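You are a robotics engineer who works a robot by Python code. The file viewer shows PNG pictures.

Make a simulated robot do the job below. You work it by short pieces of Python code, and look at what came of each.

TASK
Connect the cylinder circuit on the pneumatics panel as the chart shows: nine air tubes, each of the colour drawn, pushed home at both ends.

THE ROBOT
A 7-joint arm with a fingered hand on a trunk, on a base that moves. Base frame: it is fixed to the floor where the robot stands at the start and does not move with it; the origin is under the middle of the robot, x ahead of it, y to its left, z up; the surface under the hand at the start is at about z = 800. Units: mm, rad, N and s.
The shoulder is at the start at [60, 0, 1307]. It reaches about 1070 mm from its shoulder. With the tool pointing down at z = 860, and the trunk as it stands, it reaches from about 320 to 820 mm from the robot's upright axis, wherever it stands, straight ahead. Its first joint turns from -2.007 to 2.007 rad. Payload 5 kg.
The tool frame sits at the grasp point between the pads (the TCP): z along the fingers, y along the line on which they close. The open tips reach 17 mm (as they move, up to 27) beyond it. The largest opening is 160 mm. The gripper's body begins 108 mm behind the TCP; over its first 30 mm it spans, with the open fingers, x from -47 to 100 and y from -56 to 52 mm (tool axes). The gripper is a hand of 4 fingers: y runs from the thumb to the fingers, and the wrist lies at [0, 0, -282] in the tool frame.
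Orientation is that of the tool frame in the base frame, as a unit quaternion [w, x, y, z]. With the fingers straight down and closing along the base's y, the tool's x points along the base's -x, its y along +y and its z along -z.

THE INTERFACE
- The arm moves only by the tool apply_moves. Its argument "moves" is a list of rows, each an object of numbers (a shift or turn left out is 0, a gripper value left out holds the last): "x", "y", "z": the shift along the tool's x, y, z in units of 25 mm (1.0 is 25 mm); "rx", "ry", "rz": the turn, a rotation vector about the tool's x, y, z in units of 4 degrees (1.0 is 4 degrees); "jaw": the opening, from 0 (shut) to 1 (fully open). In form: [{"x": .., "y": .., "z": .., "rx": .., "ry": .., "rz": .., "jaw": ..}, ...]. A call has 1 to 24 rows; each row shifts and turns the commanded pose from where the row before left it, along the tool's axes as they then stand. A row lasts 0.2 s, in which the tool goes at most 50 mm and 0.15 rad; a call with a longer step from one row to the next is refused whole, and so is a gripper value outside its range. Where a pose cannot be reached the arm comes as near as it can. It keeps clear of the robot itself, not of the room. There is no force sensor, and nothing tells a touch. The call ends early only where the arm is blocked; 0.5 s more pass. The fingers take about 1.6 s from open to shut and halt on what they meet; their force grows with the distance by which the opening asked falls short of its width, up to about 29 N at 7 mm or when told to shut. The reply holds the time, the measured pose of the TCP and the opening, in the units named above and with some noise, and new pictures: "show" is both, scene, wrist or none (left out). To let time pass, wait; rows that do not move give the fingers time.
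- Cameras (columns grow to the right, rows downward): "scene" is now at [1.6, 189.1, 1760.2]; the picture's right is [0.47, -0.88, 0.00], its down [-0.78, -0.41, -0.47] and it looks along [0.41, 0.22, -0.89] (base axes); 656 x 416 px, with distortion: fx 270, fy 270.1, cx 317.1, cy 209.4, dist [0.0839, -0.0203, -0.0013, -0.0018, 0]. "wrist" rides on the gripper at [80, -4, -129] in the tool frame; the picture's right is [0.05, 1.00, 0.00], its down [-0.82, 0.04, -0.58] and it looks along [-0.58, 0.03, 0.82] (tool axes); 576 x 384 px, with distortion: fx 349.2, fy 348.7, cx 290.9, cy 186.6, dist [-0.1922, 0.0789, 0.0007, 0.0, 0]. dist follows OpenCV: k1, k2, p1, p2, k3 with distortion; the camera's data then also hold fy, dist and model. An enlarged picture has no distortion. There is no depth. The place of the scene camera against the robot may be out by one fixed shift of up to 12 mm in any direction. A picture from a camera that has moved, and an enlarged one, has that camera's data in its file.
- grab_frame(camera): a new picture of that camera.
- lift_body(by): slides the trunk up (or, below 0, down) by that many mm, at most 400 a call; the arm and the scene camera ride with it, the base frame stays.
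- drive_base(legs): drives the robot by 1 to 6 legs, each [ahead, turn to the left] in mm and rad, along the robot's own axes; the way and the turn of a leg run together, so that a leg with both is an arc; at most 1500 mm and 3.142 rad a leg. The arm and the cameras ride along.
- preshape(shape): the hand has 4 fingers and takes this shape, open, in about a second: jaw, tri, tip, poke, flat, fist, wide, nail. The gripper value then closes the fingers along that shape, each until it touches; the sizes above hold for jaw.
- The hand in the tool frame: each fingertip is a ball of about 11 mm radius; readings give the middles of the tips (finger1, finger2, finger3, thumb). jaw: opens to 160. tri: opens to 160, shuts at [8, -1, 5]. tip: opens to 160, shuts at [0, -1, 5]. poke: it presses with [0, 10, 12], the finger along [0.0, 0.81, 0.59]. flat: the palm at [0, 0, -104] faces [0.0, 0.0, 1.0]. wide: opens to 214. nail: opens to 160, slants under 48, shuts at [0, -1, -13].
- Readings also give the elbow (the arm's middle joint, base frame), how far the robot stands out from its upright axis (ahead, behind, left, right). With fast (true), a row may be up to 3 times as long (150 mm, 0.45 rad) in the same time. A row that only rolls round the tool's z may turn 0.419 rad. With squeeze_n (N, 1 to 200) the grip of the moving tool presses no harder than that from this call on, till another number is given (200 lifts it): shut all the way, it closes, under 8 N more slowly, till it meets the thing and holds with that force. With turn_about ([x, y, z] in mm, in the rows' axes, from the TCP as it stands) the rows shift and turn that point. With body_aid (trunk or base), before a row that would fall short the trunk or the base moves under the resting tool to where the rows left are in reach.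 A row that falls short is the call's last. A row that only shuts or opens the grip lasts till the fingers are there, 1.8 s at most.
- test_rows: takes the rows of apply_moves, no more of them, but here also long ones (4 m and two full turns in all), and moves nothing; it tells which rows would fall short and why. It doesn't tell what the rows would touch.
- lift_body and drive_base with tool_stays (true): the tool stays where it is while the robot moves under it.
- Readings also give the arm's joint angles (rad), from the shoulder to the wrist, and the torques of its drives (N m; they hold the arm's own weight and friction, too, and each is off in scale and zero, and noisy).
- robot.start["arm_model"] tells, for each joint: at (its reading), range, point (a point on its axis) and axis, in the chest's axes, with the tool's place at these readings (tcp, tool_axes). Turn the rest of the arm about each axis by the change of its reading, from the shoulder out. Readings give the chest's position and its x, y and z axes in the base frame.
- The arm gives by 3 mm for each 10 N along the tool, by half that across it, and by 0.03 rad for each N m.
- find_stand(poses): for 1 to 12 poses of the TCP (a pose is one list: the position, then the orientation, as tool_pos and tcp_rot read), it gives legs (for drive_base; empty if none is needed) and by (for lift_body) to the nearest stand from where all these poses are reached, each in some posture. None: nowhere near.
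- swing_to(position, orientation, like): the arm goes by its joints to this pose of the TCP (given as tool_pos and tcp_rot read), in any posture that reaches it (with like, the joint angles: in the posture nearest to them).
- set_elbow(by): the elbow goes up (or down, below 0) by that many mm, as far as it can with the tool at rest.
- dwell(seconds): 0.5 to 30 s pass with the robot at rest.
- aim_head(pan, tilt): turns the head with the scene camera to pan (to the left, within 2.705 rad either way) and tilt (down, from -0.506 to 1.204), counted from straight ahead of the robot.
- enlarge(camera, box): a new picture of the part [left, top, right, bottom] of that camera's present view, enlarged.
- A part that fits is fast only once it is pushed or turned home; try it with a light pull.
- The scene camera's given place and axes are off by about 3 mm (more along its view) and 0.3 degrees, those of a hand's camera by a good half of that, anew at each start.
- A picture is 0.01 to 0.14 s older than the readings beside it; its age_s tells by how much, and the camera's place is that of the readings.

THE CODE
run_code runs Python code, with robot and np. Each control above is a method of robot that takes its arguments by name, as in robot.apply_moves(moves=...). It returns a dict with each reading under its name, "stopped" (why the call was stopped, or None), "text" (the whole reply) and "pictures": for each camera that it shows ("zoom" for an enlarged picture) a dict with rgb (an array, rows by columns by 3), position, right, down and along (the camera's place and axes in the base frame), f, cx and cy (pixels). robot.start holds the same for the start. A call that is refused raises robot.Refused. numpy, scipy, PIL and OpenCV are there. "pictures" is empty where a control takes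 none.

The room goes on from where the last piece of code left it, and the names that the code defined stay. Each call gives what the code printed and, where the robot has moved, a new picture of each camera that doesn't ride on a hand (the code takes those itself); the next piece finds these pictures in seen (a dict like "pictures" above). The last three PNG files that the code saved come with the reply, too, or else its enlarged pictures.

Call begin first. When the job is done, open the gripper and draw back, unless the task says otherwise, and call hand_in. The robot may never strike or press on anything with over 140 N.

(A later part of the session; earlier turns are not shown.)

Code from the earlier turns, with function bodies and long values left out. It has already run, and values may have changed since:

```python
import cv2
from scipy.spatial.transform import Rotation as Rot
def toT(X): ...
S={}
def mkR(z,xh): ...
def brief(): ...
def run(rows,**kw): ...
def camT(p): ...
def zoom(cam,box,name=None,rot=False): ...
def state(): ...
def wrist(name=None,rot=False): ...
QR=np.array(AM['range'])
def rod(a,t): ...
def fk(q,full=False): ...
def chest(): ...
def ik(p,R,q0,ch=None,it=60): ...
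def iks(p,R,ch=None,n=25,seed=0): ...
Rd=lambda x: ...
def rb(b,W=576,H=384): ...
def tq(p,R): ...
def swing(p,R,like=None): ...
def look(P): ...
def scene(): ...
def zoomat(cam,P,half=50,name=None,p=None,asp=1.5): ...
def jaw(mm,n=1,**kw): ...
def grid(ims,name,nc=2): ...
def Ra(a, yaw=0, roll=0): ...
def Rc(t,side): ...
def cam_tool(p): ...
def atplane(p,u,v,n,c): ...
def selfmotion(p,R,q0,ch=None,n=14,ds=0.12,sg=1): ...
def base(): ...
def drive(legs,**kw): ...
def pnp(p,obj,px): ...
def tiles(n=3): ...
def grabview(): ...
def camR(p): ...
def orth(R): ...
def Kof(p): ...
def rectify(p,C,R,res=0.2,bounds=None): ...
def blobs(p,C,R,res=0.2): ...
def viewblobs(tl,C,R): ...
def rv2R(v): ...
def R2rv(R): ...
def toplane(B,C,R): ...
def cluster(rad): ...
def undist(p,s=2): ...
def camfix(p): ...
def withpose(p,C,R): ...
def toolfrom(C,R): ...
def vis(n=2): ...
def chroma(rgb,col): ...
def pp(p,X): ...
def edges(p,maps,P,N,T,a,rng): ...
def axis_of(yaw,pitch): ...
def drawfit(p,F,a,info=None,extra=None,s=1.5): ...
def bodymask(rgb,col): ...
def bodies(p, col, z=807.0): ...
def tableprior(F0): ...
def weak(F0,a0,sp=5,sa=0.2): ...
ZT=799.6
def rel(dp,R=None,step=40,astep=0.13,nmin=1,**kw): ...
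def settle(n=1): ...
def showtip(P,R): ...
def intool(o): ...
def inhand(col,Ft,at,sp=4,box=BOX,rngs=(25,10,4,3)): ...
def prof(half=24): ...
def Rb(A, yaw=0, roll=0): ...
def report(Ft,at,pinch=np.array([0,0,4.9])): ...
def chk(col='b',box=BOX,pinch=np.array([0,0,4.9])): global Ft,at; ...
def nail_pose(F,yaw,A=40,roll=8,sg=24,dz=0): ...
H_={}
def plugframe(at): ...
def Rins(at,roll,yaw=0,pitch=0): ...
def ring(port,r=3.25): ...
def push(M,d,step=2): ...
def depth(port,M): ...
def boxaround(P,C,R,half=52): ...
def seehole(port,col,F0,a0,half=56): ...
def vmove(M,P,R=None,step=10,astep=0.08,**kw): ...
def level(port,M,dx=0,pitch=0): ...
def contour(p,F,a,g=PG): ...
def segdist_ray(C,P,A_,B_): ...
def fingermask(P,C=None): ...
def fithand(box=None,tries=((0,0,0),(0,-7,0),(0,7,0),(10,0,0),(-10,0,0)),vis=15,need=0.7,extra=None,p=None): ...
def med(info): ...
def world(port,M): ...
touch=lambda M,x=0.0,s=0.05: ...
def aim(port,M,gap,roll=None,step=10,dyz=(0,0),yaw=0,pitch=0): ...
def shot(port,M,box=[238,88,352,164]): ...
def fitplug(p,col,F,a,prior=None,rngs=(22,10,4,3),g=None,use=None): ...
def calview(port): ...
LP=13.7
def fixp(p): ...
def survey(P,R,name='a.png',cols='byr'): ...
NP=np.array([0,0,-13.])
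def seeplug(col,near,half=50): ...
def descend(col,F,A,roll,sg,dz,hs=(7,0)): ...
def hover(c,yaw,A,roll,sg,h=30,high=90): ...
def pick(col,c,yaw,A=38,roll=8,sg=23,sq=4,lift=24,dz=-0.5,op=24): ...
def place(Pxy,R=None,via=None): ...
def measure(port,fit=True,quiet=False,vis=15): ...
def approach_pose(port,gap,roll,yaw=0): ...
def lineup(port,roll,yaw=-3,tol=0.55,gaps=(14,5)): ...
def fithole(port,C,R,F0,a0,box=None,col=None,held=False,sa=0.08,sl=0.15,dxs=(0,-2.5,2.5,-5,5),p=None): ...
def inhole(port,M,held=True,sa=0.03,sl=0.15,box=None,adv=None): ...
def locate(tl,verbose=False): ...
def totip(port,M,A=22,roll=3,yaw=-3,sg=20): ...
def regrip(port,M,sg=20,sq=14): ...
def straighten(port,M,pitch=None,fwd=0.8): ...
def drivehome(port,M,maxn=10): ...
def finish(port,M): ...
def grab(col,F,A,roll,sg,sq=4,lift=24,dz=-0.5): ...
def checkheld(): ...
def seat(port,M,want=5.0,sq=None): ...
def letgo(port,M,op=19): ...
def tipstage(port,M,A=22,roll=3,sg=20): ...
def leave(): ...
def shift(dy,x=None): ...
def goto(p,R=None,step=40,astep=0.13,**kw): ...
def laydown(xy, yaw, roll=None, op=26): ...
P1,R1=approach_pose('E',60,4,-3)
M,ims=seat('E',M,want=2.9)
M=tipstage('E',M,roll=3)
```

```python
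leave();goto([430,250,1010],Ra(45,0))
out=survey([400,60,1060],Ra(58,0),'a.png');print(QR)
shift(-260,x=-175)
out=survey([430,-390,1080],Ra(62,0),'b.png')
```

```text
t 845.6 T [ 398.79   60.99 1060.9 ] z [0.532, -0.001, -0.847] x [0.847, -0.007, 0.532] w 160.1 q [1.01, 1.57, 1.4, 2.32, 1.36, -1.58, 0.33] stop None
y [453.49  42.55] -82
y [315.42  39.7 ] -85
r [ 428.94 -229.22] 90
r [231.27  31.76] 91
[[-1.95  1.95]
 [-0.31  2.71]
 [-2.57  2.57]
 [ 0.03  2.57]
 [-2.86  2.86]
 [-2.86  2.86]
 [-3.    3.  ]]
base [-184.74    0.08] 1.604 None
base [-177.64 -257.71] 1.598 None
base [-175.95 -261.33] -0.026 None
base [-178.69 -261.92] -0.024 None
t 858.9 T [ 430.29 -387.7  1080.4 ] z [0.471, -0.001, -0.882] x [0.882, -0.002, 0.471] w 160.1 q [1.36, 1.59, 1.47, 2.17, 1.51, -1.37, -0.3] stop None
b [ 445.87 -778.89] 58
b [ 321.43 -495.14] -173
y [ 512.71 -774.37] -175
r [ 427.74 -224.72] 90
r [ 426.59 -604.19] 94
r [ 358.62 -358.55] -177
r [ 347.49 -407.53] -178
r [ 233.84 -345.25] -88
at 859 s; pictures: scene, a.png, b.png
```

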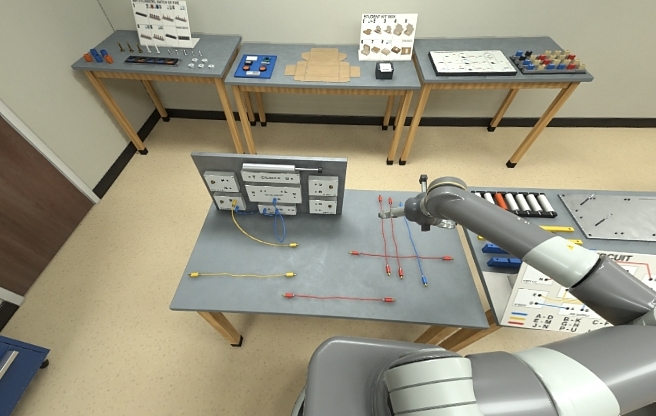

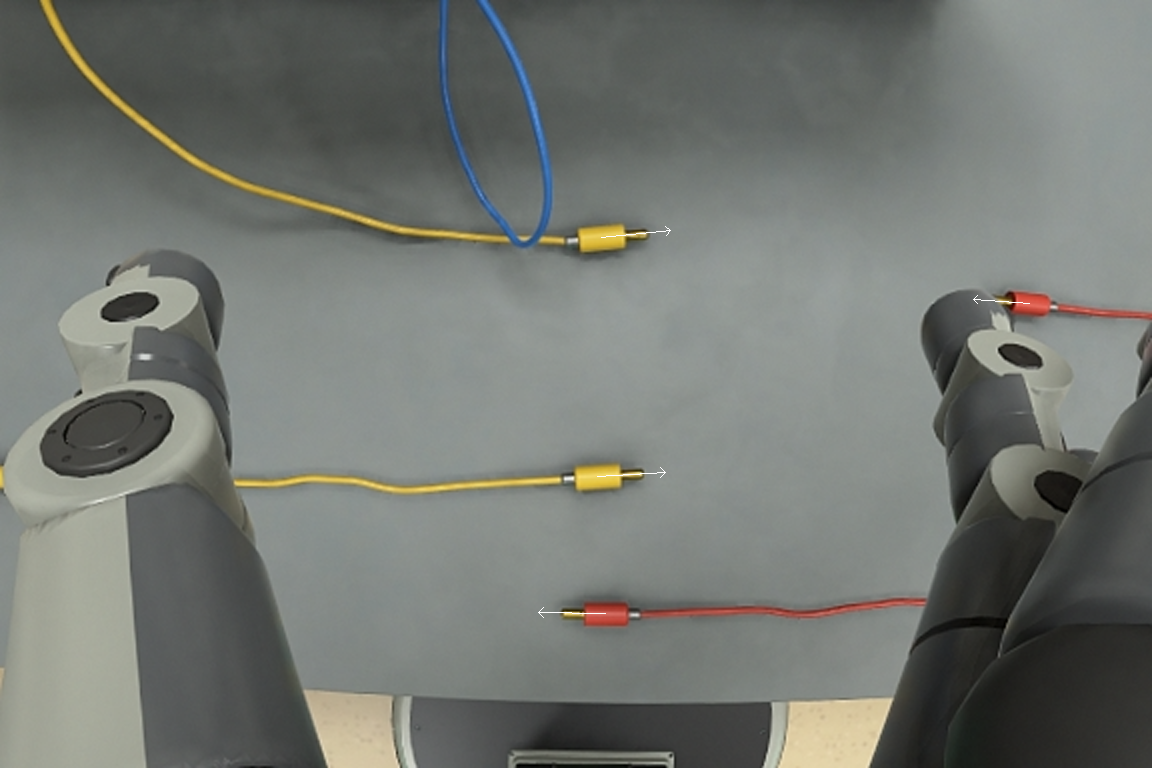

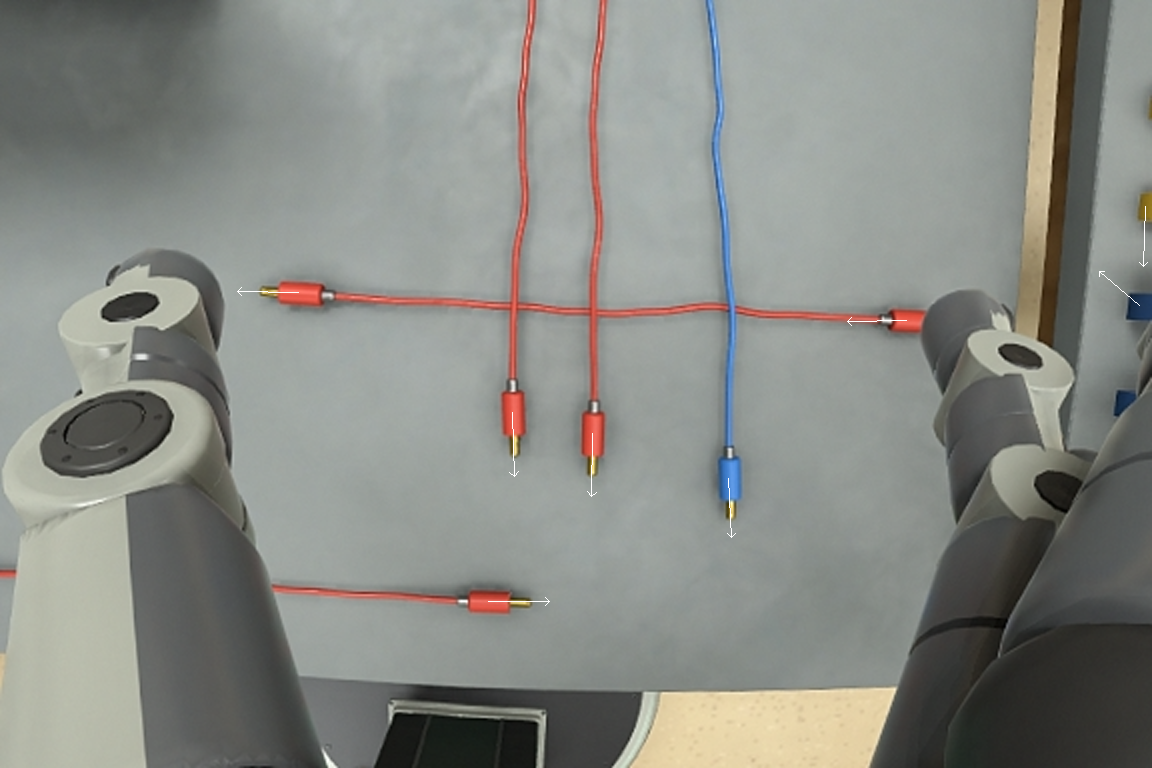

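```python
jaw(24,1,squeeze_n=200)
F=hover([321.4,-495],-175,-88,1,14);brief();print('elbow',toT(S['r']['elbow']))
o=descend('b',F,-88,1,14,-0.5);Ft,at=intool(o)
H_.update(F=Ft,a=at,col='b',box=[202,125,376,241],P=NP,k=1.0);ims=[drawfit(o['p'],o['F'],o['a'],o['info'],s=1)]
jaw(0,1,squeeze_n=5);rel([0,0,16],step=8);fithand();print(report(H_['F'],H_['a'],NP),H_['n'],S['r']['width'])
grid(ims+[cv2.resize(H_['img'],(576,384)),wrist()['rgb']],'a.png')
```

```text
t 865.1 T [ 323.53 -495.03  830.7 ] z [-0.031, -0.028, -0.999] x [0.996, 0.087, -0.033] w 24.1 q [1.33, 1.76, 1.12, 1.75, 1.69, -1.44, -0.74] stop None
elbow [  -2.21 -624.47 1274.2 ]
  plug [ 309.29 -496.45  807.43] -174.0 79 move [  1.37  -0.82 -24.39]
  plug [ 310.   -497.23  807.48] -174.0 77 move [ 0.57  0.61 -4.99]
  left over [ 0.45 -0.26 -0.16] 75
{'A': -88.3, 'yaw': -0.4, 'sg': 12.3, 'off': 4.3, 'y': -0.3} (44, 47) 6.3
at 870 s; pictures: scene, a.png
```

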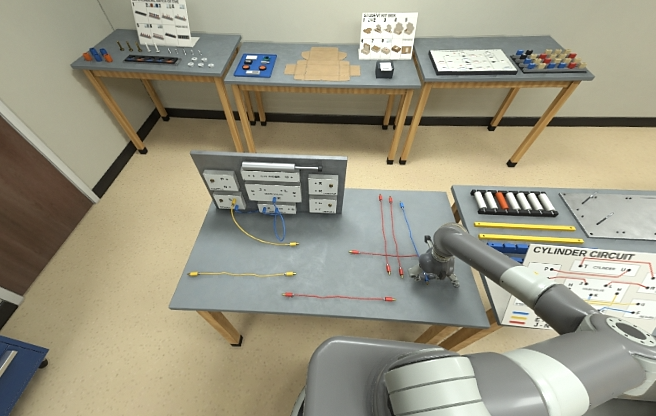

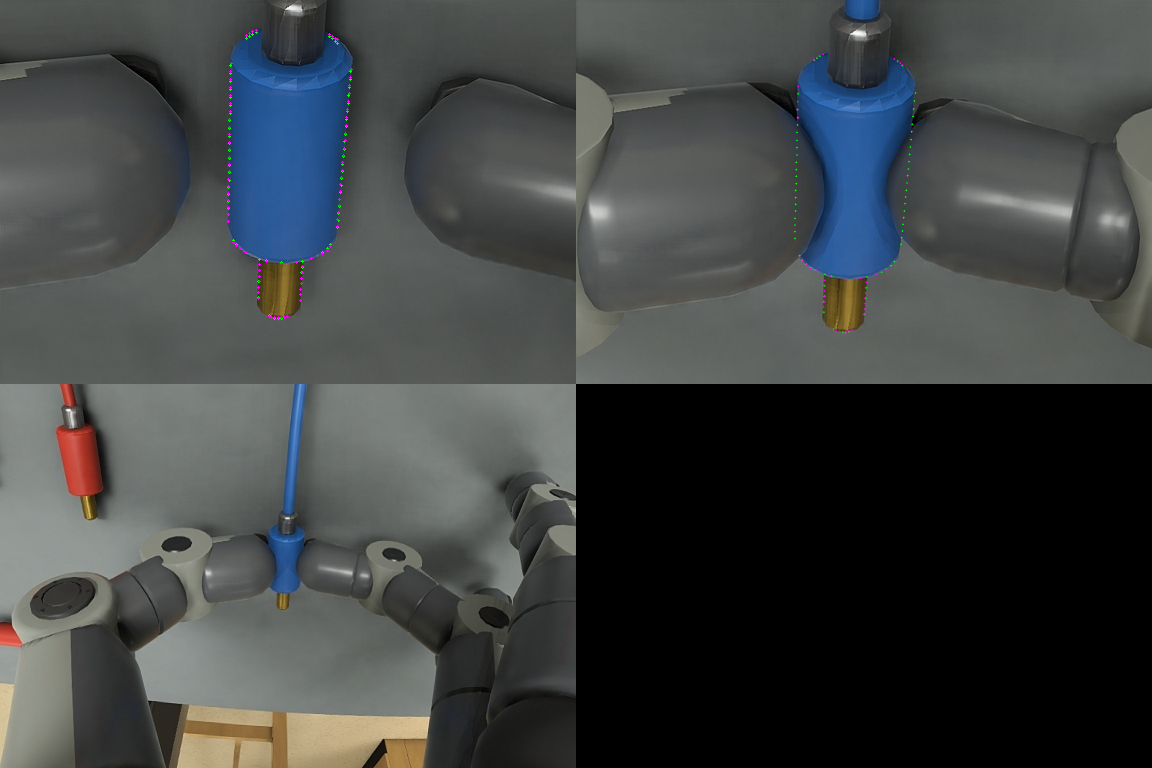

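```python
run([dict(jaw=0),dict(x=0)],squeeze_n=8)
for P in ([335,-493,880],[365,-490,950],[400,-486,1010],[440,-482,1060],[470,-478,1100],[480,-476,1140],[480,-470,1180],[470,-465,1215]):
    goto(P,step=14);settle();print(P,end='');checkheld()
    if abs(report(H_['F'],H_['a'],NP)['A']+88)>22: break
brief()
grid([cv2.resize(H_['img'],(576,384)),wrist()['rgb']],'a.png')
```

```text
[335, -493, 880]  held {'A': -88.7, 'yaw': -0.4, 'sg': 12.3, 'off': 4.4, 'y': -0.3} (45, 48) w 6.4
[365, -490, 950]  held {'A': -89.1, 'yaw': -0.4, 'sg': 12.2, 'off': 4.4, 'y': -0.3} (45, 48) w 6.4
[400, -486, 1010]  held {'A': -88.3, 'yaw': -0.4, 'sg': 12.0, 'off': 4.0, 'y': -0.3} (44, 48) w 6.3
[440, -482, 1060]  held {'A': -89.0, 'yaw': -0.4, 'sg': 11.9, 'off': 4.0, 'y': -0.3} (45, 48) w 6.3
[470, -478, 1100]  held {'A': -89.5, 'yaw': -0.4, 'sg': 11.9, 'off': 4.0, 'y': -0.3} (44, 48) w 6.3
[480, -476, 1140]  held {'A': -91.2, 'yaw': -1.8, 'sg': 12.2, 'off': 4.6, 'y': -0.6} (30, 48) w 5.9
[480, -470, 1180]  held {'A': -108.3, 'yaw': -1.3, 'sg': 11.7, 'off': 9.1, 'y': -0.5} (35, 48) w 4.6
[470, -465, 1215]  held {'A': -108.4, 'yaw': -1.3, 'sg': 11.7, 'off': 9.2, 'y': -0.5} (34, 48) w 4.6
t 888.7 T [ 470.66 -465.2  1216.3 ] z [-0.028, -0.027, -0.999] x [0.994, 0.104, -0.03] w 4.6 q [1.03, 1.2, 1.47, 1.44, 2.54, -1.9, -0.71] stop None
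at 889 s; pictures: scene, a.png
```

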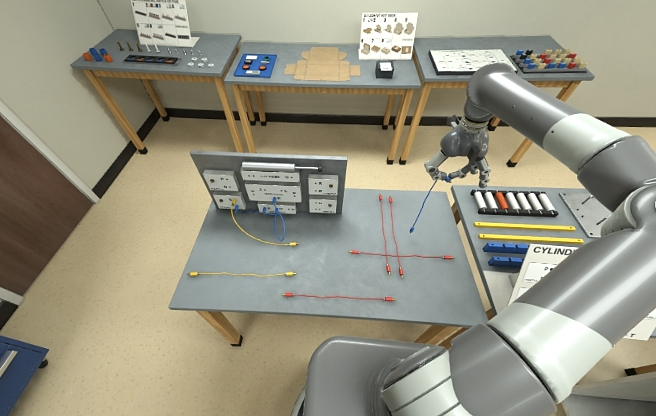

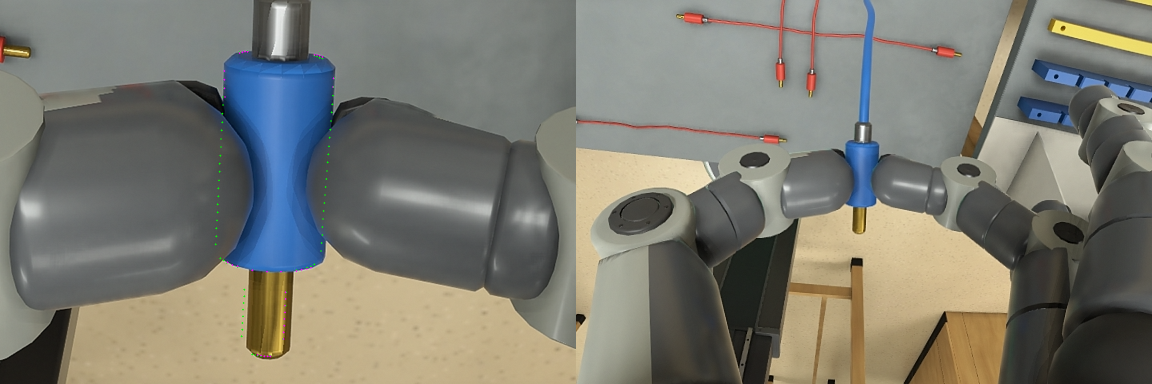

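```python
goto([445,-440,1232],step=6);checkheld()
goto([430,-250,1232],step=10);checkheld()
goto([425,-60,1232],step=10);settle(3);checkheld();brief()
p=scene();z=zoomat('scene',[480,-60,950],70,'a.png',p=p)
w=wrist('b.png')
```

```text
held {'A': -108.2, 'yaw': -1.3, 'sg': 11.7, 'off': 9.2, 'y': -0.5} (37, 48) w 4.6
  held {'A': -109.3, 'yaw': -0.2, 'sg': 11.4, 'off': 8.6, 'y': -0.3} (45, 48) w 4.6
  held {'A': -109.4, 'yaw': -0.1, 'sg': 11.3, 'off': 8.6, 'y': -0.1} (37, 48) w 4.6
t 902.2 T [ 423.51  -59.08 1230.6 ] z [-0.026, -0.027, -0.999] x [0.994, 0.102, -0.029] w 4.6 q [0.42, 1.02, 1.38, 1.58, 2.66, -1.73, -0.11] stop None
at 905 s; pictures: scene, a.png, b.png
```

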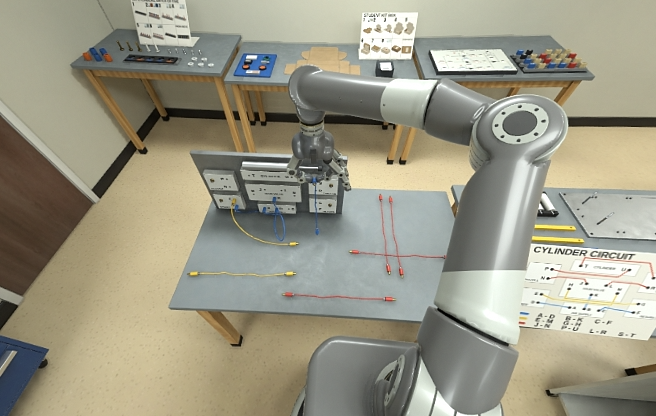

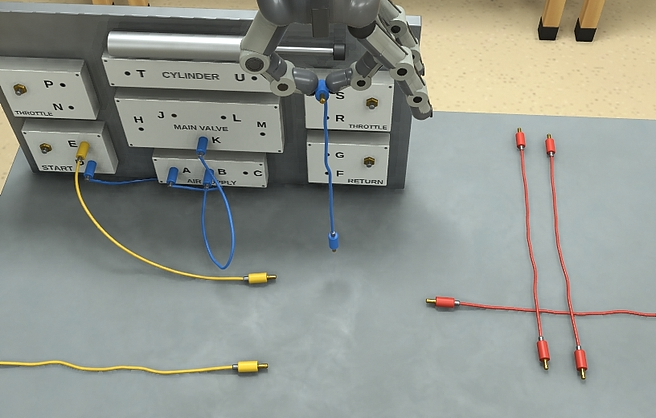

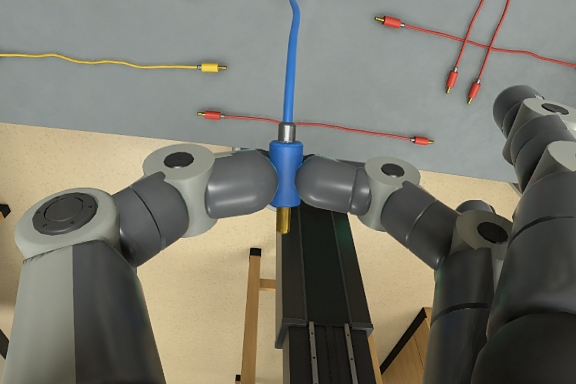

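```python
goto([472,-50,1232],step=6);settle(4)
goto([470,-50,1206],step=6);goto([440,-50,1186],step=8);goto([400,-52,1150],step=10);goto([360,-58,1090],step=12);checkheld()
R0_=S['R'].copy();Rz=lambda d:Rot.from_euler('z',d,degrees=True).as_matrix()
goto([330,-80,1010],Rz(20)@R0_,step=14,astep=0.08);goto([315,-120,930],Rz(55)@R0_,step=14,astep=0.08);goto([325,-165,875],Rz(85)@R0_,step=14,astep=0.08);checkheld();brief()
p=scene();z=zoomat('scene',[420,-100,850],70,'a.png',p=p);w=wrist('b.png')
```

```text
held {'A': -108.3, 'yaw': -0.0, 'sg': 11.5, 'off': 8.8, 'y': -0.1} (37, 48) w 4.6
  held {'A': -109.0, 'yaw': 0.1, 'sg': 11.3, 'off': 8.5, 'y': -0.2} (47, 48) w 4.6
t 922.2 T [ 326.16 -168.35  873.8 ] z [0.021, -0.028, -0.999] x [-0.016, 0.999, -0.028] w 4.6 q [0.72, 1.64, 1.12, 1.99, 1.69, -1.43, -1.43] stop None
at 922 s; pictures: scene, a.png, b.png
```

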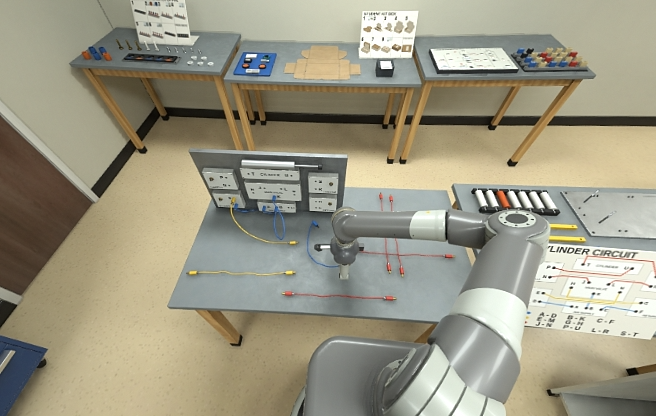

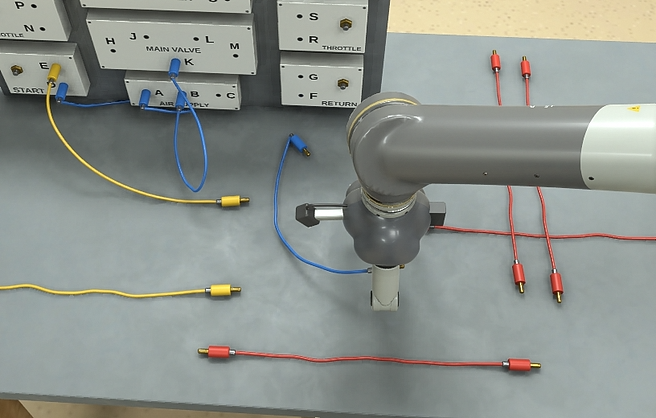

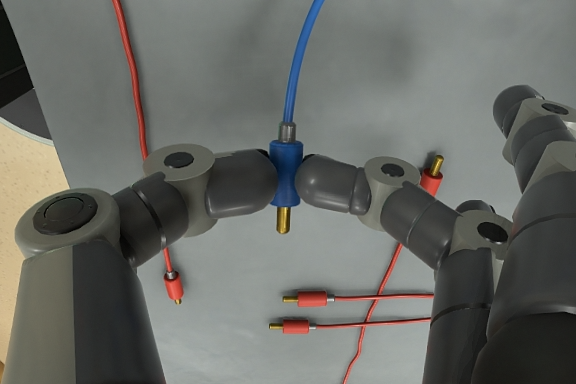

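```python
goto([300,-150,960],Rz(35)@R0_,step=14,astep=0.08);goto([260,-140,1030],Rz(15)@R0_,step=10,astep=0.08);checkheld()
goto([235,-135,1065],step=7);checkheld();brief()
p=scene();z=zoomat('scene',[420,-100,850],70,'a.png',p=p);w=wrist('b.png')
```

```text
held {'A': -108.5, 'yaw': -0.4, 'sg': 11.4, 'off': 8.7, 'y': -0.0} (45, 49) w 4.6
  held {'A': -108.6, 'yaw': -0.4, 'sg': 11.4, 'off': 8.6, 'y': -0.0} (46, 49) w 4.6
t 929.1 T [ 236.02 -135.51 1067.2 ] z [-0.02, -0.031, -0.999] x [0.933, 0.358, -0.03] w 4.6 q [0.73, 1.16, 1.35, 2.32, 2.15, -1.38, -0.07] stop None
at 929 s; pictures: scene, a.png, b.png
```

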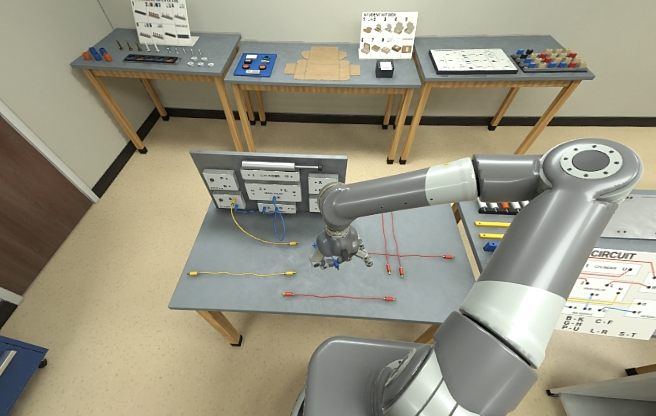

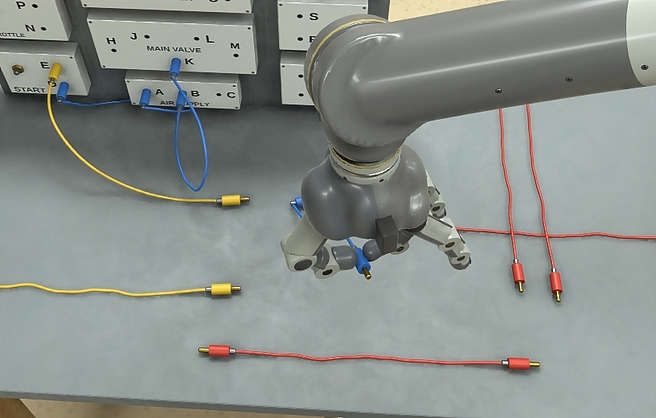

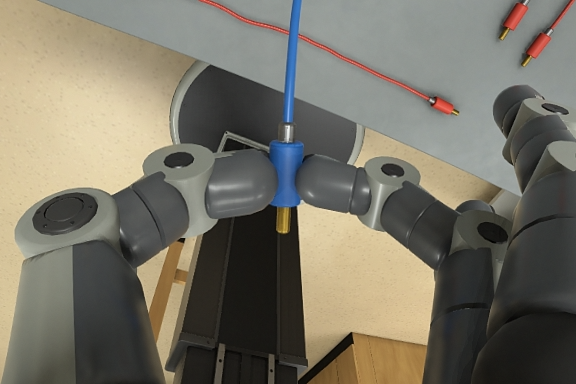

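```python
goto([290,-140,960],Rz(45)@R0_,step=14,astep=0.08);goto([340,-165,860],Rz(88)@R0_,step=14,astep=0.08);checkheld()
low=min((S['R']@np.array([x_,y_,-0.7]))[2] for x_ in(-5,5) for y_ in(-12,12))
goto([340,-170,ZT-low+3],step=8);settle();jaw(26,2,squeeze_n=200);rel([0,0,40],step=10)
goto([340,-150,950],Ra(75,30),astep=0.12);jaw(160,1)
out=survey([380,-80,1010],Ra(58,0),'a.png','by')
```

```text
held {'A': -108.9, 'yaw': 0.2, 'sg': 11.3, 'off': 8.5, 'y': -0.2} (47, 48) w 4.6
t 945.2 T [ 379.12  -81.13 1006.4 ] z [0.531, -0.001, -0.848] x [0.848, -0.003, 0.531] w 159.5 q [0.61, 1.58, 1.26, 2.25, 1.31, -1.69, 0.7] stop None
b [462.73 111.32] -162
b [ 335.04 -173.  ] -88
y [452.35  43.53] -84
y [313.68  40.84] -85
at 945 s; pictures: scene, a.png
```

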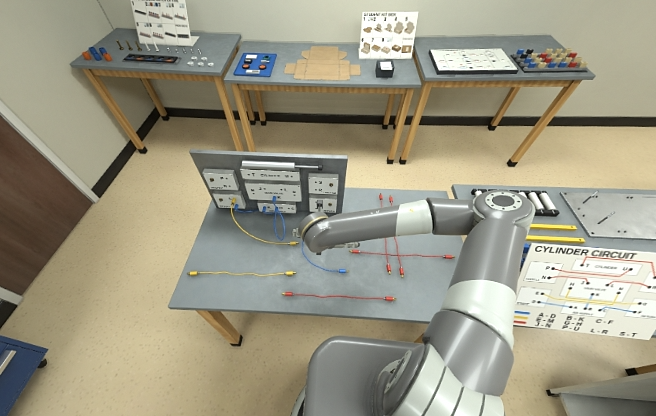

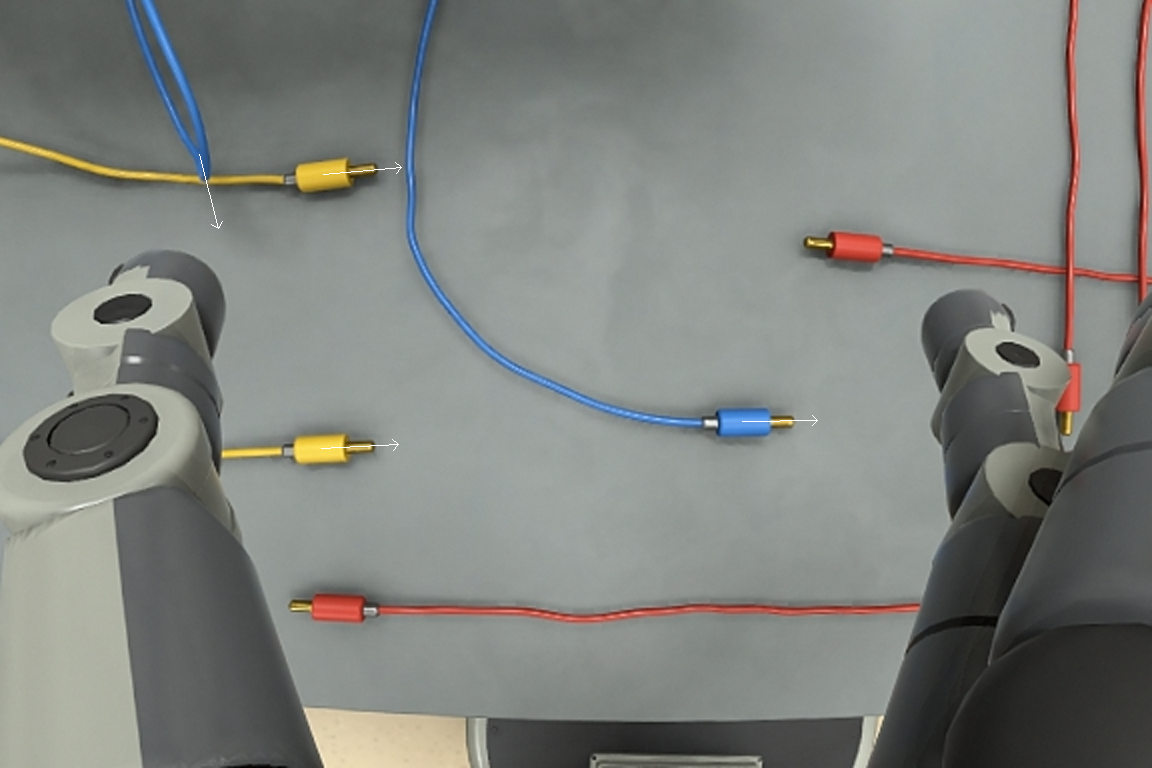

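```python
out=survey([440,-40,980],Ra(45,0),'a.png','by')
```

```text
t 946.2 T [439.58 -43.03 982.  ] z [0.705, -0.002, -0.709] x [0.709, 0.001, 0.705] w 159.5 q [0.48, 1.67, 1.17, 2.1, 1.01, -1.72, 0.79] stop None
b [629.96 229.81] -168
b [632.61 164.14] -175
b [580.83 -32.2 ] -79
b [ 336.8  -173.94] -88
y [453.47  42.88] -83
y [315.07  39.52] -84
at 946 s; pictures: scene, a.png
```

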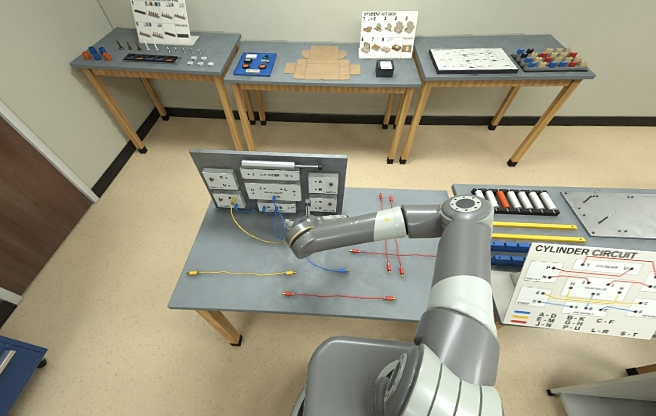

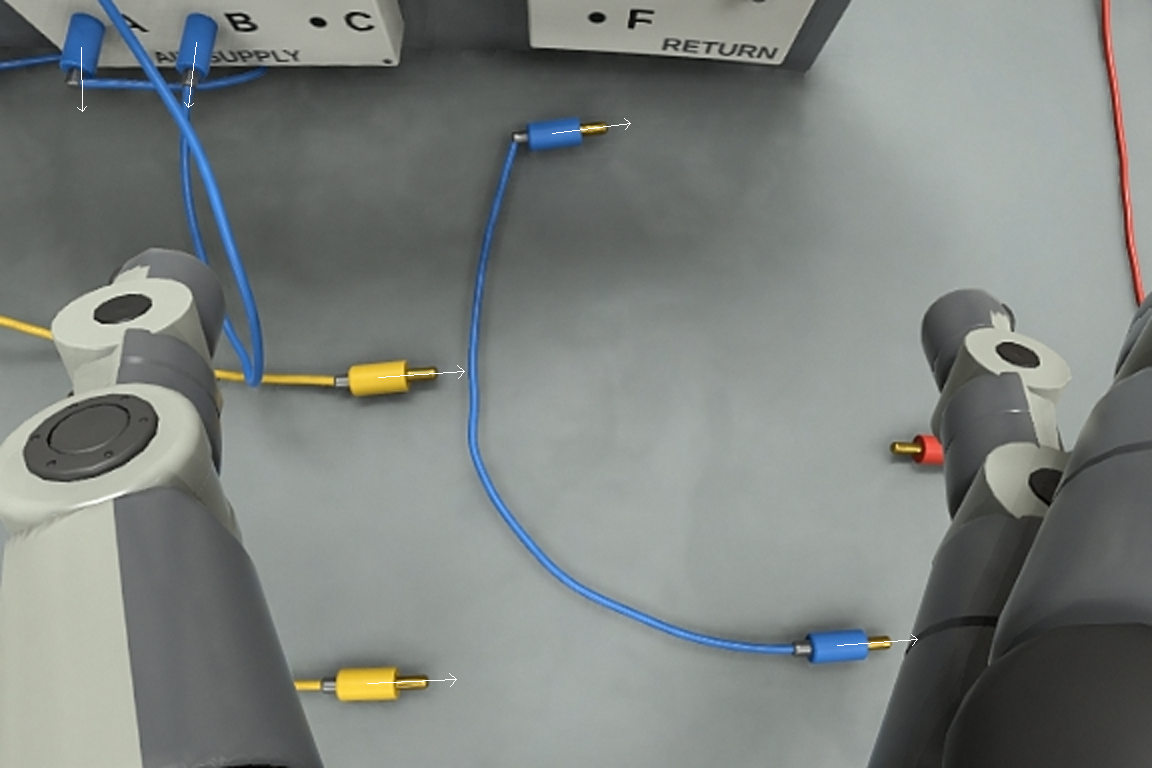

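```python
def steep(col,c,yaw,sg=15,flip=False,lift=14,sq=5):
    A=-88 if flip else 88
    jaw(24,1,squeeze_n=200);F=hover(c,yaw,A,1,sg);o=descend(col,F,A,1,sg,-0.5);Ft,at=intool(o)
    H_.update(F=Ft,a=at,col=col,box=[202,125,376,241] if flip else [202,112,376,228],P=NP,k=1.0);ims=[drawfit(o['p'],o['F'],o['a'],o['info'],s=1)]
    jaw(0,1,squeeze_n=sq);rel([0,0,lift],step=8);H_['F']=Ft-1.0*at;checkheld();return ims
def putdown(op=26,up=40):
    low=min((S['R']@np.array([x_,y_,-0.7]))[2] for x_ in(-5,5) for y_ in(-12,12))
    goto([S['p'][0],S['p'][1],ZT-low+2],step=8);settle();jaw(op,2,squeeze_n=200);rel([0,0,up],step=10)
goto([380,-120,950],Ra(80,-45))
ims=steep('b',[336,-174],-88,sg=17)
goto([290,-260,840],Ra(88,-105,1),step=12);goto([272,-380,840],Ra(88,-112,1),step=10);goto([262,-465,835],step=10);checkheld()
p=scene();z=zoomat('scene',[400,-200,850],80,'a.png',p=p);brief()
```

```text
plug [ 336.24 -183.02  807.85] -87.6 84 move [ -2.44   3.57 -22.12]
  plug [ 335.09 -184.78  807.25] -87.5 76 move [ 0.59 -0.31 -5.41]
  left over [-1.2  -0.47 -1.36] 81
  held {'A': 87.1, 'yaw': 0.6, 'sg': 17.8, 'off': 5.8, 'y': -0.4} (36, 52) w 5.7
  held {'A': 87.4, 'yaw': 0.2, 'sg': 17.7, 'off': 6.9, 'y': -0.4} (35, 51) w 5.3
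t 966.8 T [ 261.76 -466.1   835.6 ] z [-0.029, -0.027, -0.999] x [-0.371, -0.928, 0.036] w 5.3 q [1.4, 1.68, 1.02, 1.97, 1.62, -1.37, 1.42] stop None
at 967 s; pictures: scene, a.png
```

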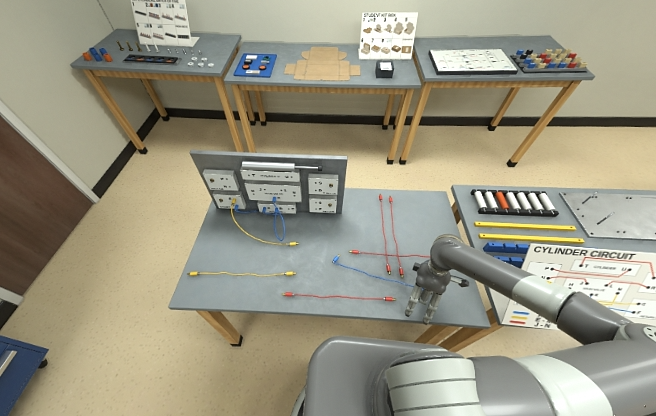

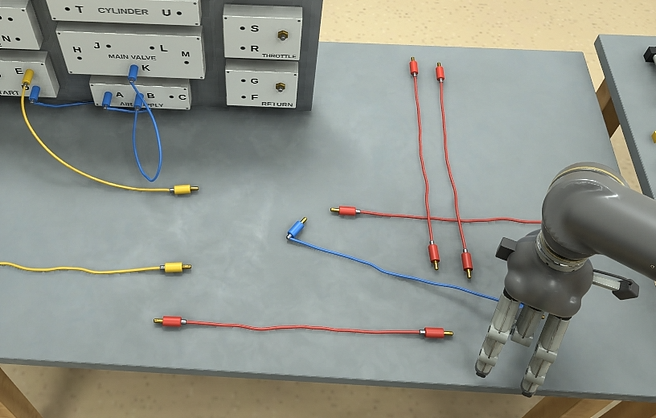

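```python
putdown();goto([300,-330,930],Ra(75,-70),astep=0.12)
out=survey([370,-140,930],Ra(60,-30),'b.png','b')
```

```text
t 975.3 T [ 369.71 -138.55  928.8 ] z [0.431, -0.247, -0.868] x [0.751, -0.435, 0.496] w 25.8 q [0.49, 1.5, 1.09, 2.13, 1.48, -1.75, 1.26] stop None
b [ 392.37 -141.87] -36
at 975 s; pictures: scene, b.png
```

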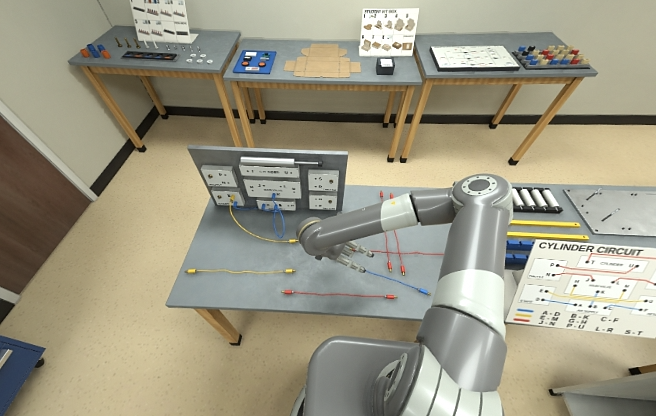

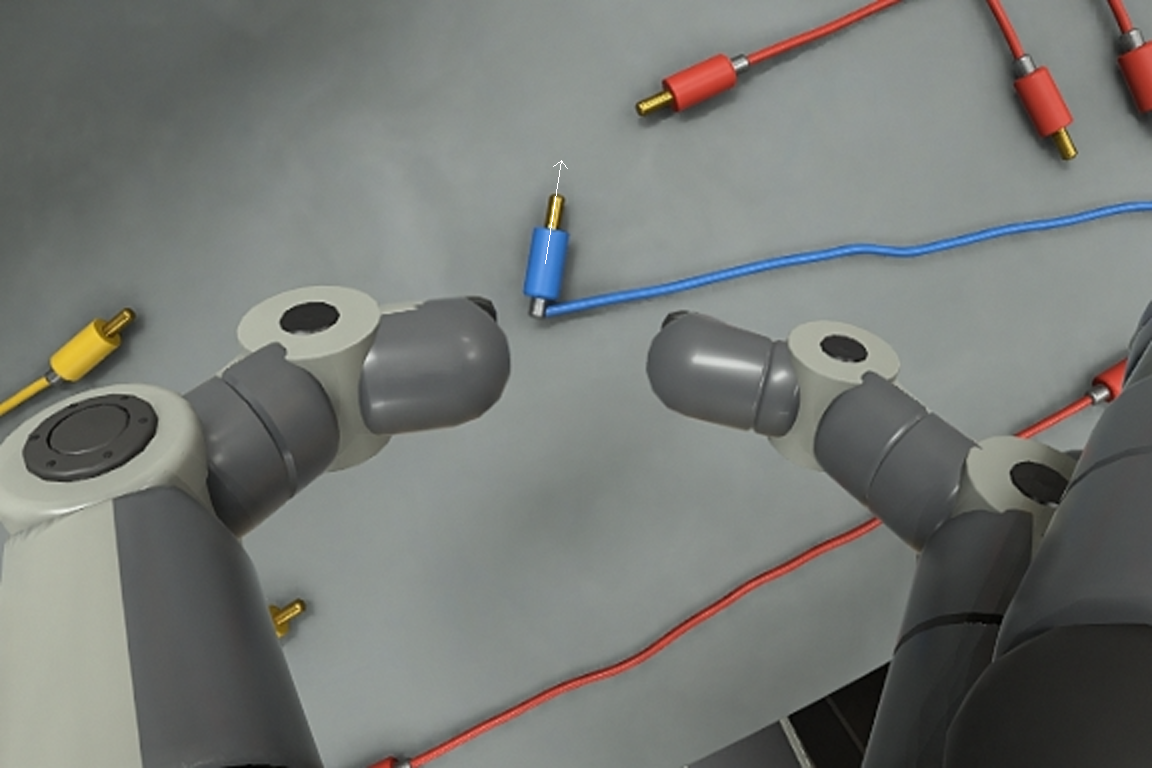

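```python
def f1clear(roll,yaw):
    R1=Rins(H_['a'],roll,yaw);tip=R1@(H_['F']+LP*H_['a']);f=R1@np.array(S['r']['fingertips'][0])-tip;f3=R1@np.array(S['r']['fingertips'][2])-tip
    cam=max((R1@np.array([100,y_,z_])-tip)[0] for y_ in(-30,30) for z_ in(-108,-138))
    return dict(f1=np.round(f+[11,0,0],1),f3=np.round(f3,1),cam=round(cam,1))
jaw(24,1,squeeze_n=200)
F=hover([392,-142],-36,37,8,20)
ims=grab('b',F,37,8,20)
run([dict(jaw=0),dict(x=0)],squeeze_n=7)
goto([400,-60,850],Ra(38,0,6),step=12,astep=0.08);checkheld()
goto([410,40,880],Ra(38,20,6),step=12,astep=0.08);checkheld()
goto([430,140,890],Ra(38,25,6),step=10,astep=0.08);checkheld()
for yw in(-3,-5,-7): print(yw,f1clear(0,yw))
p=scene();z=zoomat('scene',[400,-100,850],80,p=p);grid(ims+[z['rgb'][:384,:576],wrist()['rgb']],'a.png')
```

```text
plug [ 402.37 -149.4   806.38] -37.4 88 move [ -1.78   0.69 -23.26]
  plug [ 401.82 -149.98  807.23] -37.4 80 move [ 0.68 -0.6  -7.63]
  left over [-0.9  -0.13 -2.1 ] 79
  held {'A': 37.6, 'yaw': -0.6, 'sg': 19.0, 'off': 6.0, 'y': -0.8} (53, 53) w 6.1
  held {'A': 41.0, 'yaw': -1.5, 'sg': 18.7, 'off': 7.0, 'y': -0.6} (51, 52) w 6.2
  held {'A': 41.9, 'yaw': -1.4, 'sg': 18.6, 'off': 7.1, 'y': -0.7} (51, 53) w 6.2
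  held {'A': 42.2, 'yaw': -1.3, 'sg': 18.6, 'off': 7.1, 'y': -0.8} (53, 53) w 6.2
-3 {'f1': array([  -2.6, -110.8,   22.8]), 'f3': array([ -52.9, -106.6,  -21.1]), 'cam': np.float64(-33.2)}
-5 {'f1': array([  -6.5, -110.3,   22.8]), 'f3': array([ -56.6, -104.7,  -21.1]), 'cam': np.float64(-32.1)}
-7 {'f1': array([ -10.3, -109.6,   22.8]), 'f3': array([ -60.2, -102.7,  -21.1]), 'cam': np.float64(-31.0)}
at 992 s; pictures: scene, a.png
```

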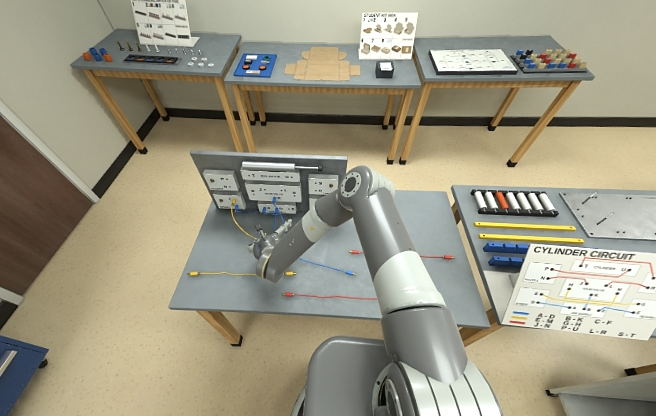

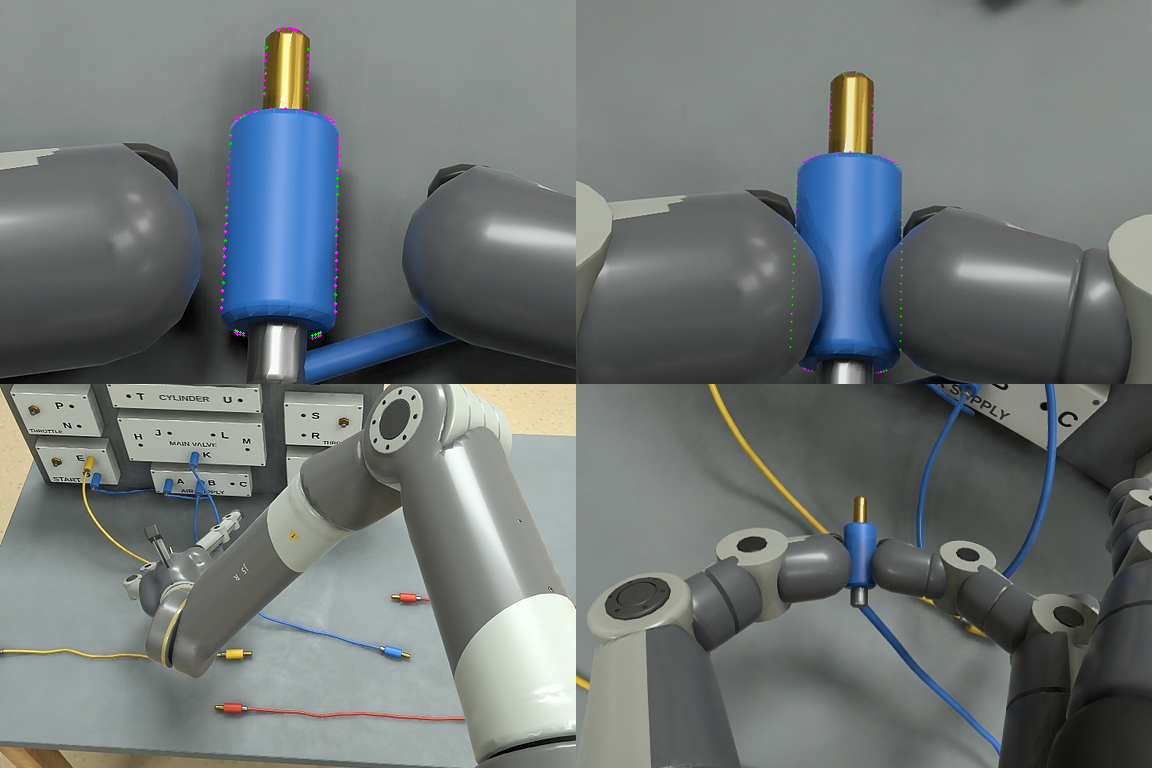

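```python
goto([425,20,885],Ra(41,0,3),step=14,astep=0.08)
P1,R1=approach_pose('C',45,2,-4.5);goto(P1+[-10,-55,5],R1,step=14,astep=0.08);checkheld()
goto(P1,R1,step=8);checkheld()
M=lineup('C',2,yaw=-4.5);brief();grid([cv2.resize(H_['img'],(576,384)),wrist()['rgb']],'a.png')
```

```text
held {'A': 42.3, 'yaw': -1.3, 'sg': 18.6, 'off': 7.2, 'y': -0.8} (53, 53) w 6.2
  held {'A': 43.3, 'yaw': -1.1, 'sg': 18.5, 'off': 7.2, 'y': -0.9} (53, 53) w 6.2
  t999.8 tip-port [-49.69   2.08   0.6 ] yaw/pitch [-4.4  1.1] marks 14 0.24 | hand [43.3, -1.2, 18.5, 7.2, -0.9] (53, 53) w 6.2 tq4 -2.97
  t1002.2 tip-port [-13.25  -0.7    0.31] yaw/pitch [-4.6  0.4] marks 13 0.14 | hand [43.6, -1.4, 18.4, 7.3, -0.8] (53, 53) w 6.2 tq4 -3.94
  t1004.3 tip-port [-5.4  -0.31  0.65] yaw/pitch [-4.6  0. ] marks 12 0.14 | hand [43.7, -1.4, 18.4, 7.3, -0.8] (53, 53) w 6.2 tq4 -4.0
  t1006.1 tip-port [-2.44  0.11 -0.58] yaw/pitch [-4.6 -0.2] marks 9 0.21 | hand [43.5, -1.4, 18.5, 7.3, -0.8] (52, 53) w 6.2 tq4 -3.99
  t1007.5 tip-port [-2.36 -0.85  0.31] yaw/pitch [-4.7 -0.1] marks 10 0.22 | hand [43.4, -1.4, 18.5, 7.3, -0.8] (52, 53) w 6.2 tq4 -4.4
  t1007.9 tip-port [-2.23  0.18 -0.12] yaw/pitch [-4.6 -0.2] marks 9 0.21 | hand [43.5, -1.5, 18.5, 7.3, -0.8] (53, 53) w 6.2 tq4 -4.68
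  f1 [584.41 -33.87 887.95]
t 1007.9 T [581.88  75.85 856.8 ] z [0.716, -0.101, -0.691] x [0.69, -0.048, 0.722] w 6.2 q [-0.19, 1.62, 0.79, 1.21, 1.15, -1.18, 0.78] stop None
at 1008 s; pictures: scene, a.png
```

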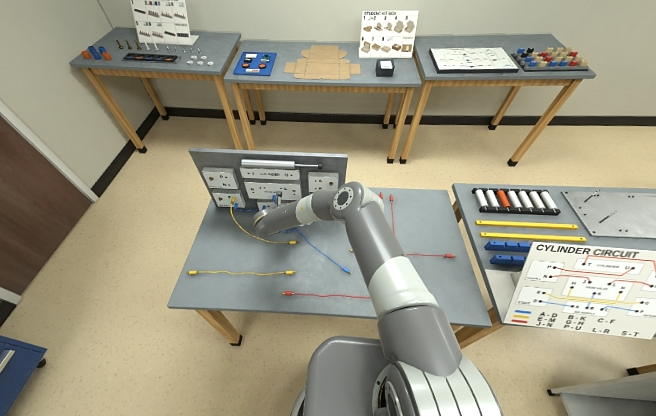

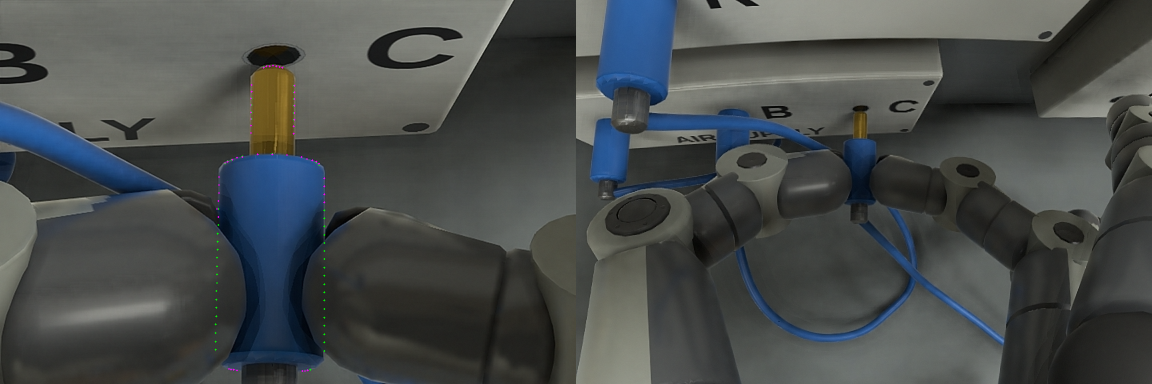

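```python
M,ims=seat('C',M,want=3.2)
M=letgo('C',M);grid(ims+[M['img'],wrist()['rgb']],'b.png')
if M['d']>2: M=tipstage('C',M,roll=0)
```

```text
t1009.4 depth 1.4 hand moved [3.23 0.2  0.48] off [0.06 0.05] yaw/pitch [-4.4  0.3] marks 8 | [44.0, -1.4, 18.8, 7.9, -0.4] 38 13 w 5.4 tq4 -5.3
  t1010.9 depth 2.1 hand moved [0.69 0.28 0.29] off [0.16 0.05] yaw/pitch [-4.7  0. ] marks 7 | [43.7, -1.5, 18.9, 8.0, -0.2] 36 13 w 4.7 tq4 -6.78
  t1011.6 depth 2.4 hand moved [ 0.33  0.25 -0.17] off [0.19 0.04] yaw/pitch [-4.8  0.4] marks 8 | [44.2, -1.3, 18.8, 8.1, -0.1] 36 13 w 4.6 tq4 -7.46
  t1012.2 depth 2.6 hand moved [0.25 0.17 0.22] off [0.22 0.06] yaw/pitch [-4.8  0. ] marks 5 | [43.7, -1.4, 18.9, 8.1, 0.1] 35 13 w 4.6 tq4 -8.48
  t1014.5 depth 2.5 hand moved [ 3.26 -3.45  0.02] off [0.15 0.32] yaw/pitch [-1.1  5.4] marks 6 | [49.6, -3.9, 14.4, 10.3, -1.6] 57 13 w 17.8 tq4 -4.05
  t1021.9 depth 2.6 hand moved [-2.66  0.28  3.3 ] off [0.07 0.91] yaw/pitch [-1.2  8.5] marks 15 | [30.5, -1.7, 27.9, 30.6, 0.9] 70 13 w 26.0 tq4 -4.06
  t1023.4 depth 2.5 hand moved [ 11.17  -1.98 -28.73] off [0.08 1.12] yaw/pitch [-1.1  8.8] marks 9 | [30.8, -1.8, 20.9, 0.5, -0.7] 73 13 w 26.0 tq4 -3.82
  t1026.0 depth 2.5 hand moved [-0.05  0.28  0.18] off [-0.07  0.36] yaw/pitch [3.2 8.9] marks 7 | [30.9, -6.0, 20.8, 1.5, 2.1] 37 13 w 9.4 tq4 -4.26
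  t1027.9 depth 3.7 hand moved [ 1.03 -0.27 -0.45] off [0.02 0.18] yaw/pitch [ 0.7 -0.4] marks 9 | [30.8, -6.9, 20.8, 1.5, 2.1] 35 13 w 9.3 tq4 -5.26
  t1028.5 depth 5.2 hand moved [ 1.75 -0.01 -0.17] off [0.06 0.08] yaw/pitch [ 1.  -0.4] marks 8 | [30.8, -7.2, 20.6, 1.4, 2.3] 30 12 w 9.3 tq4 -6.82
  t1029.1 depth 8.0 hand moved [ 2.84 -0.43 -0.28] off [0.03 0.06] yaw/pitch [ 2.1 -0.3] marks 7 | [31.0, -8.2, 20.5, 1.3, 2.3] 27 12 w 9.3 tq4 -7.08
  t1030.3 depth 8.5 hand moved [0.72 0.12 0.22] off [0.05 0.06] yaw/pitch [ 2.3 -0.1] marks 8 | [31.4, -8.3, 20.3, 1.6, 2.4] 27 12 w 9.4 tq4 -9.24
  t1031.5 depth 9.5 hand moved [ 1.4   0.44 -0.23] off [0.13 0.05] yaw/pitch [ 1.8 -0. ] marks 8 | [31.5, -7.8, 19.9, 1.4, 2.5] 27 12 w 9.4 tq4 -11.03
  t1033.0 depth 10.6 hand moved [ 1.42  0.16 -0.37] off [0.07 0.04] yaw/pitch [1.5 0.5] marks 8 | [32.1, -7.6, 19.6, 1.2, 2.6] 27 13 w 9.7 tq4 -11.73
  t1033.7 depth 14.4 hand moved [ 3.81  0.25 -0.24] off [0.05 0.02] yaw/pitch [1.5 1.3] marks 8 | [32.9, -7.5, 19.6, 1.3, 2.8] 27 13 w 9.7 tq4 -10.5
  t1035.2 depth 14.4 hand moved [ 0.31  0.18 -0.17] off [0.06 0.  ] yaw/pitch [2.  1.7] marks 8 | [33.3, -8.1, 19.2, 1.3, 3.1] 25 13 w 10.1 tq4 -12.06
  t1036.1 depth 14.5 hand moved [-1.11 -0.68  0.25] off [-0.05  0.03] yaw/pitch [1.6 2.4] marks 8 | [33.7, -7.7, 20.4, 1.7, 2.4] 29 13 w 9.3 tq4 -6.12
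  t1039.1 depth 14.3 hand moved [-12.12  -2.    22.45] off [-0.05  0.19] yaw/pitch [0.4 2.5] marks 15 | [33.7, -6.7, 31.4, 24.5, -0.4] 64 13 w 21.7 tq4 -4.5
C HOME ['D', 'A', 'B', 'K', 'E', 'C']
at 1039 s; pictures: scene, b.png, a.png
```

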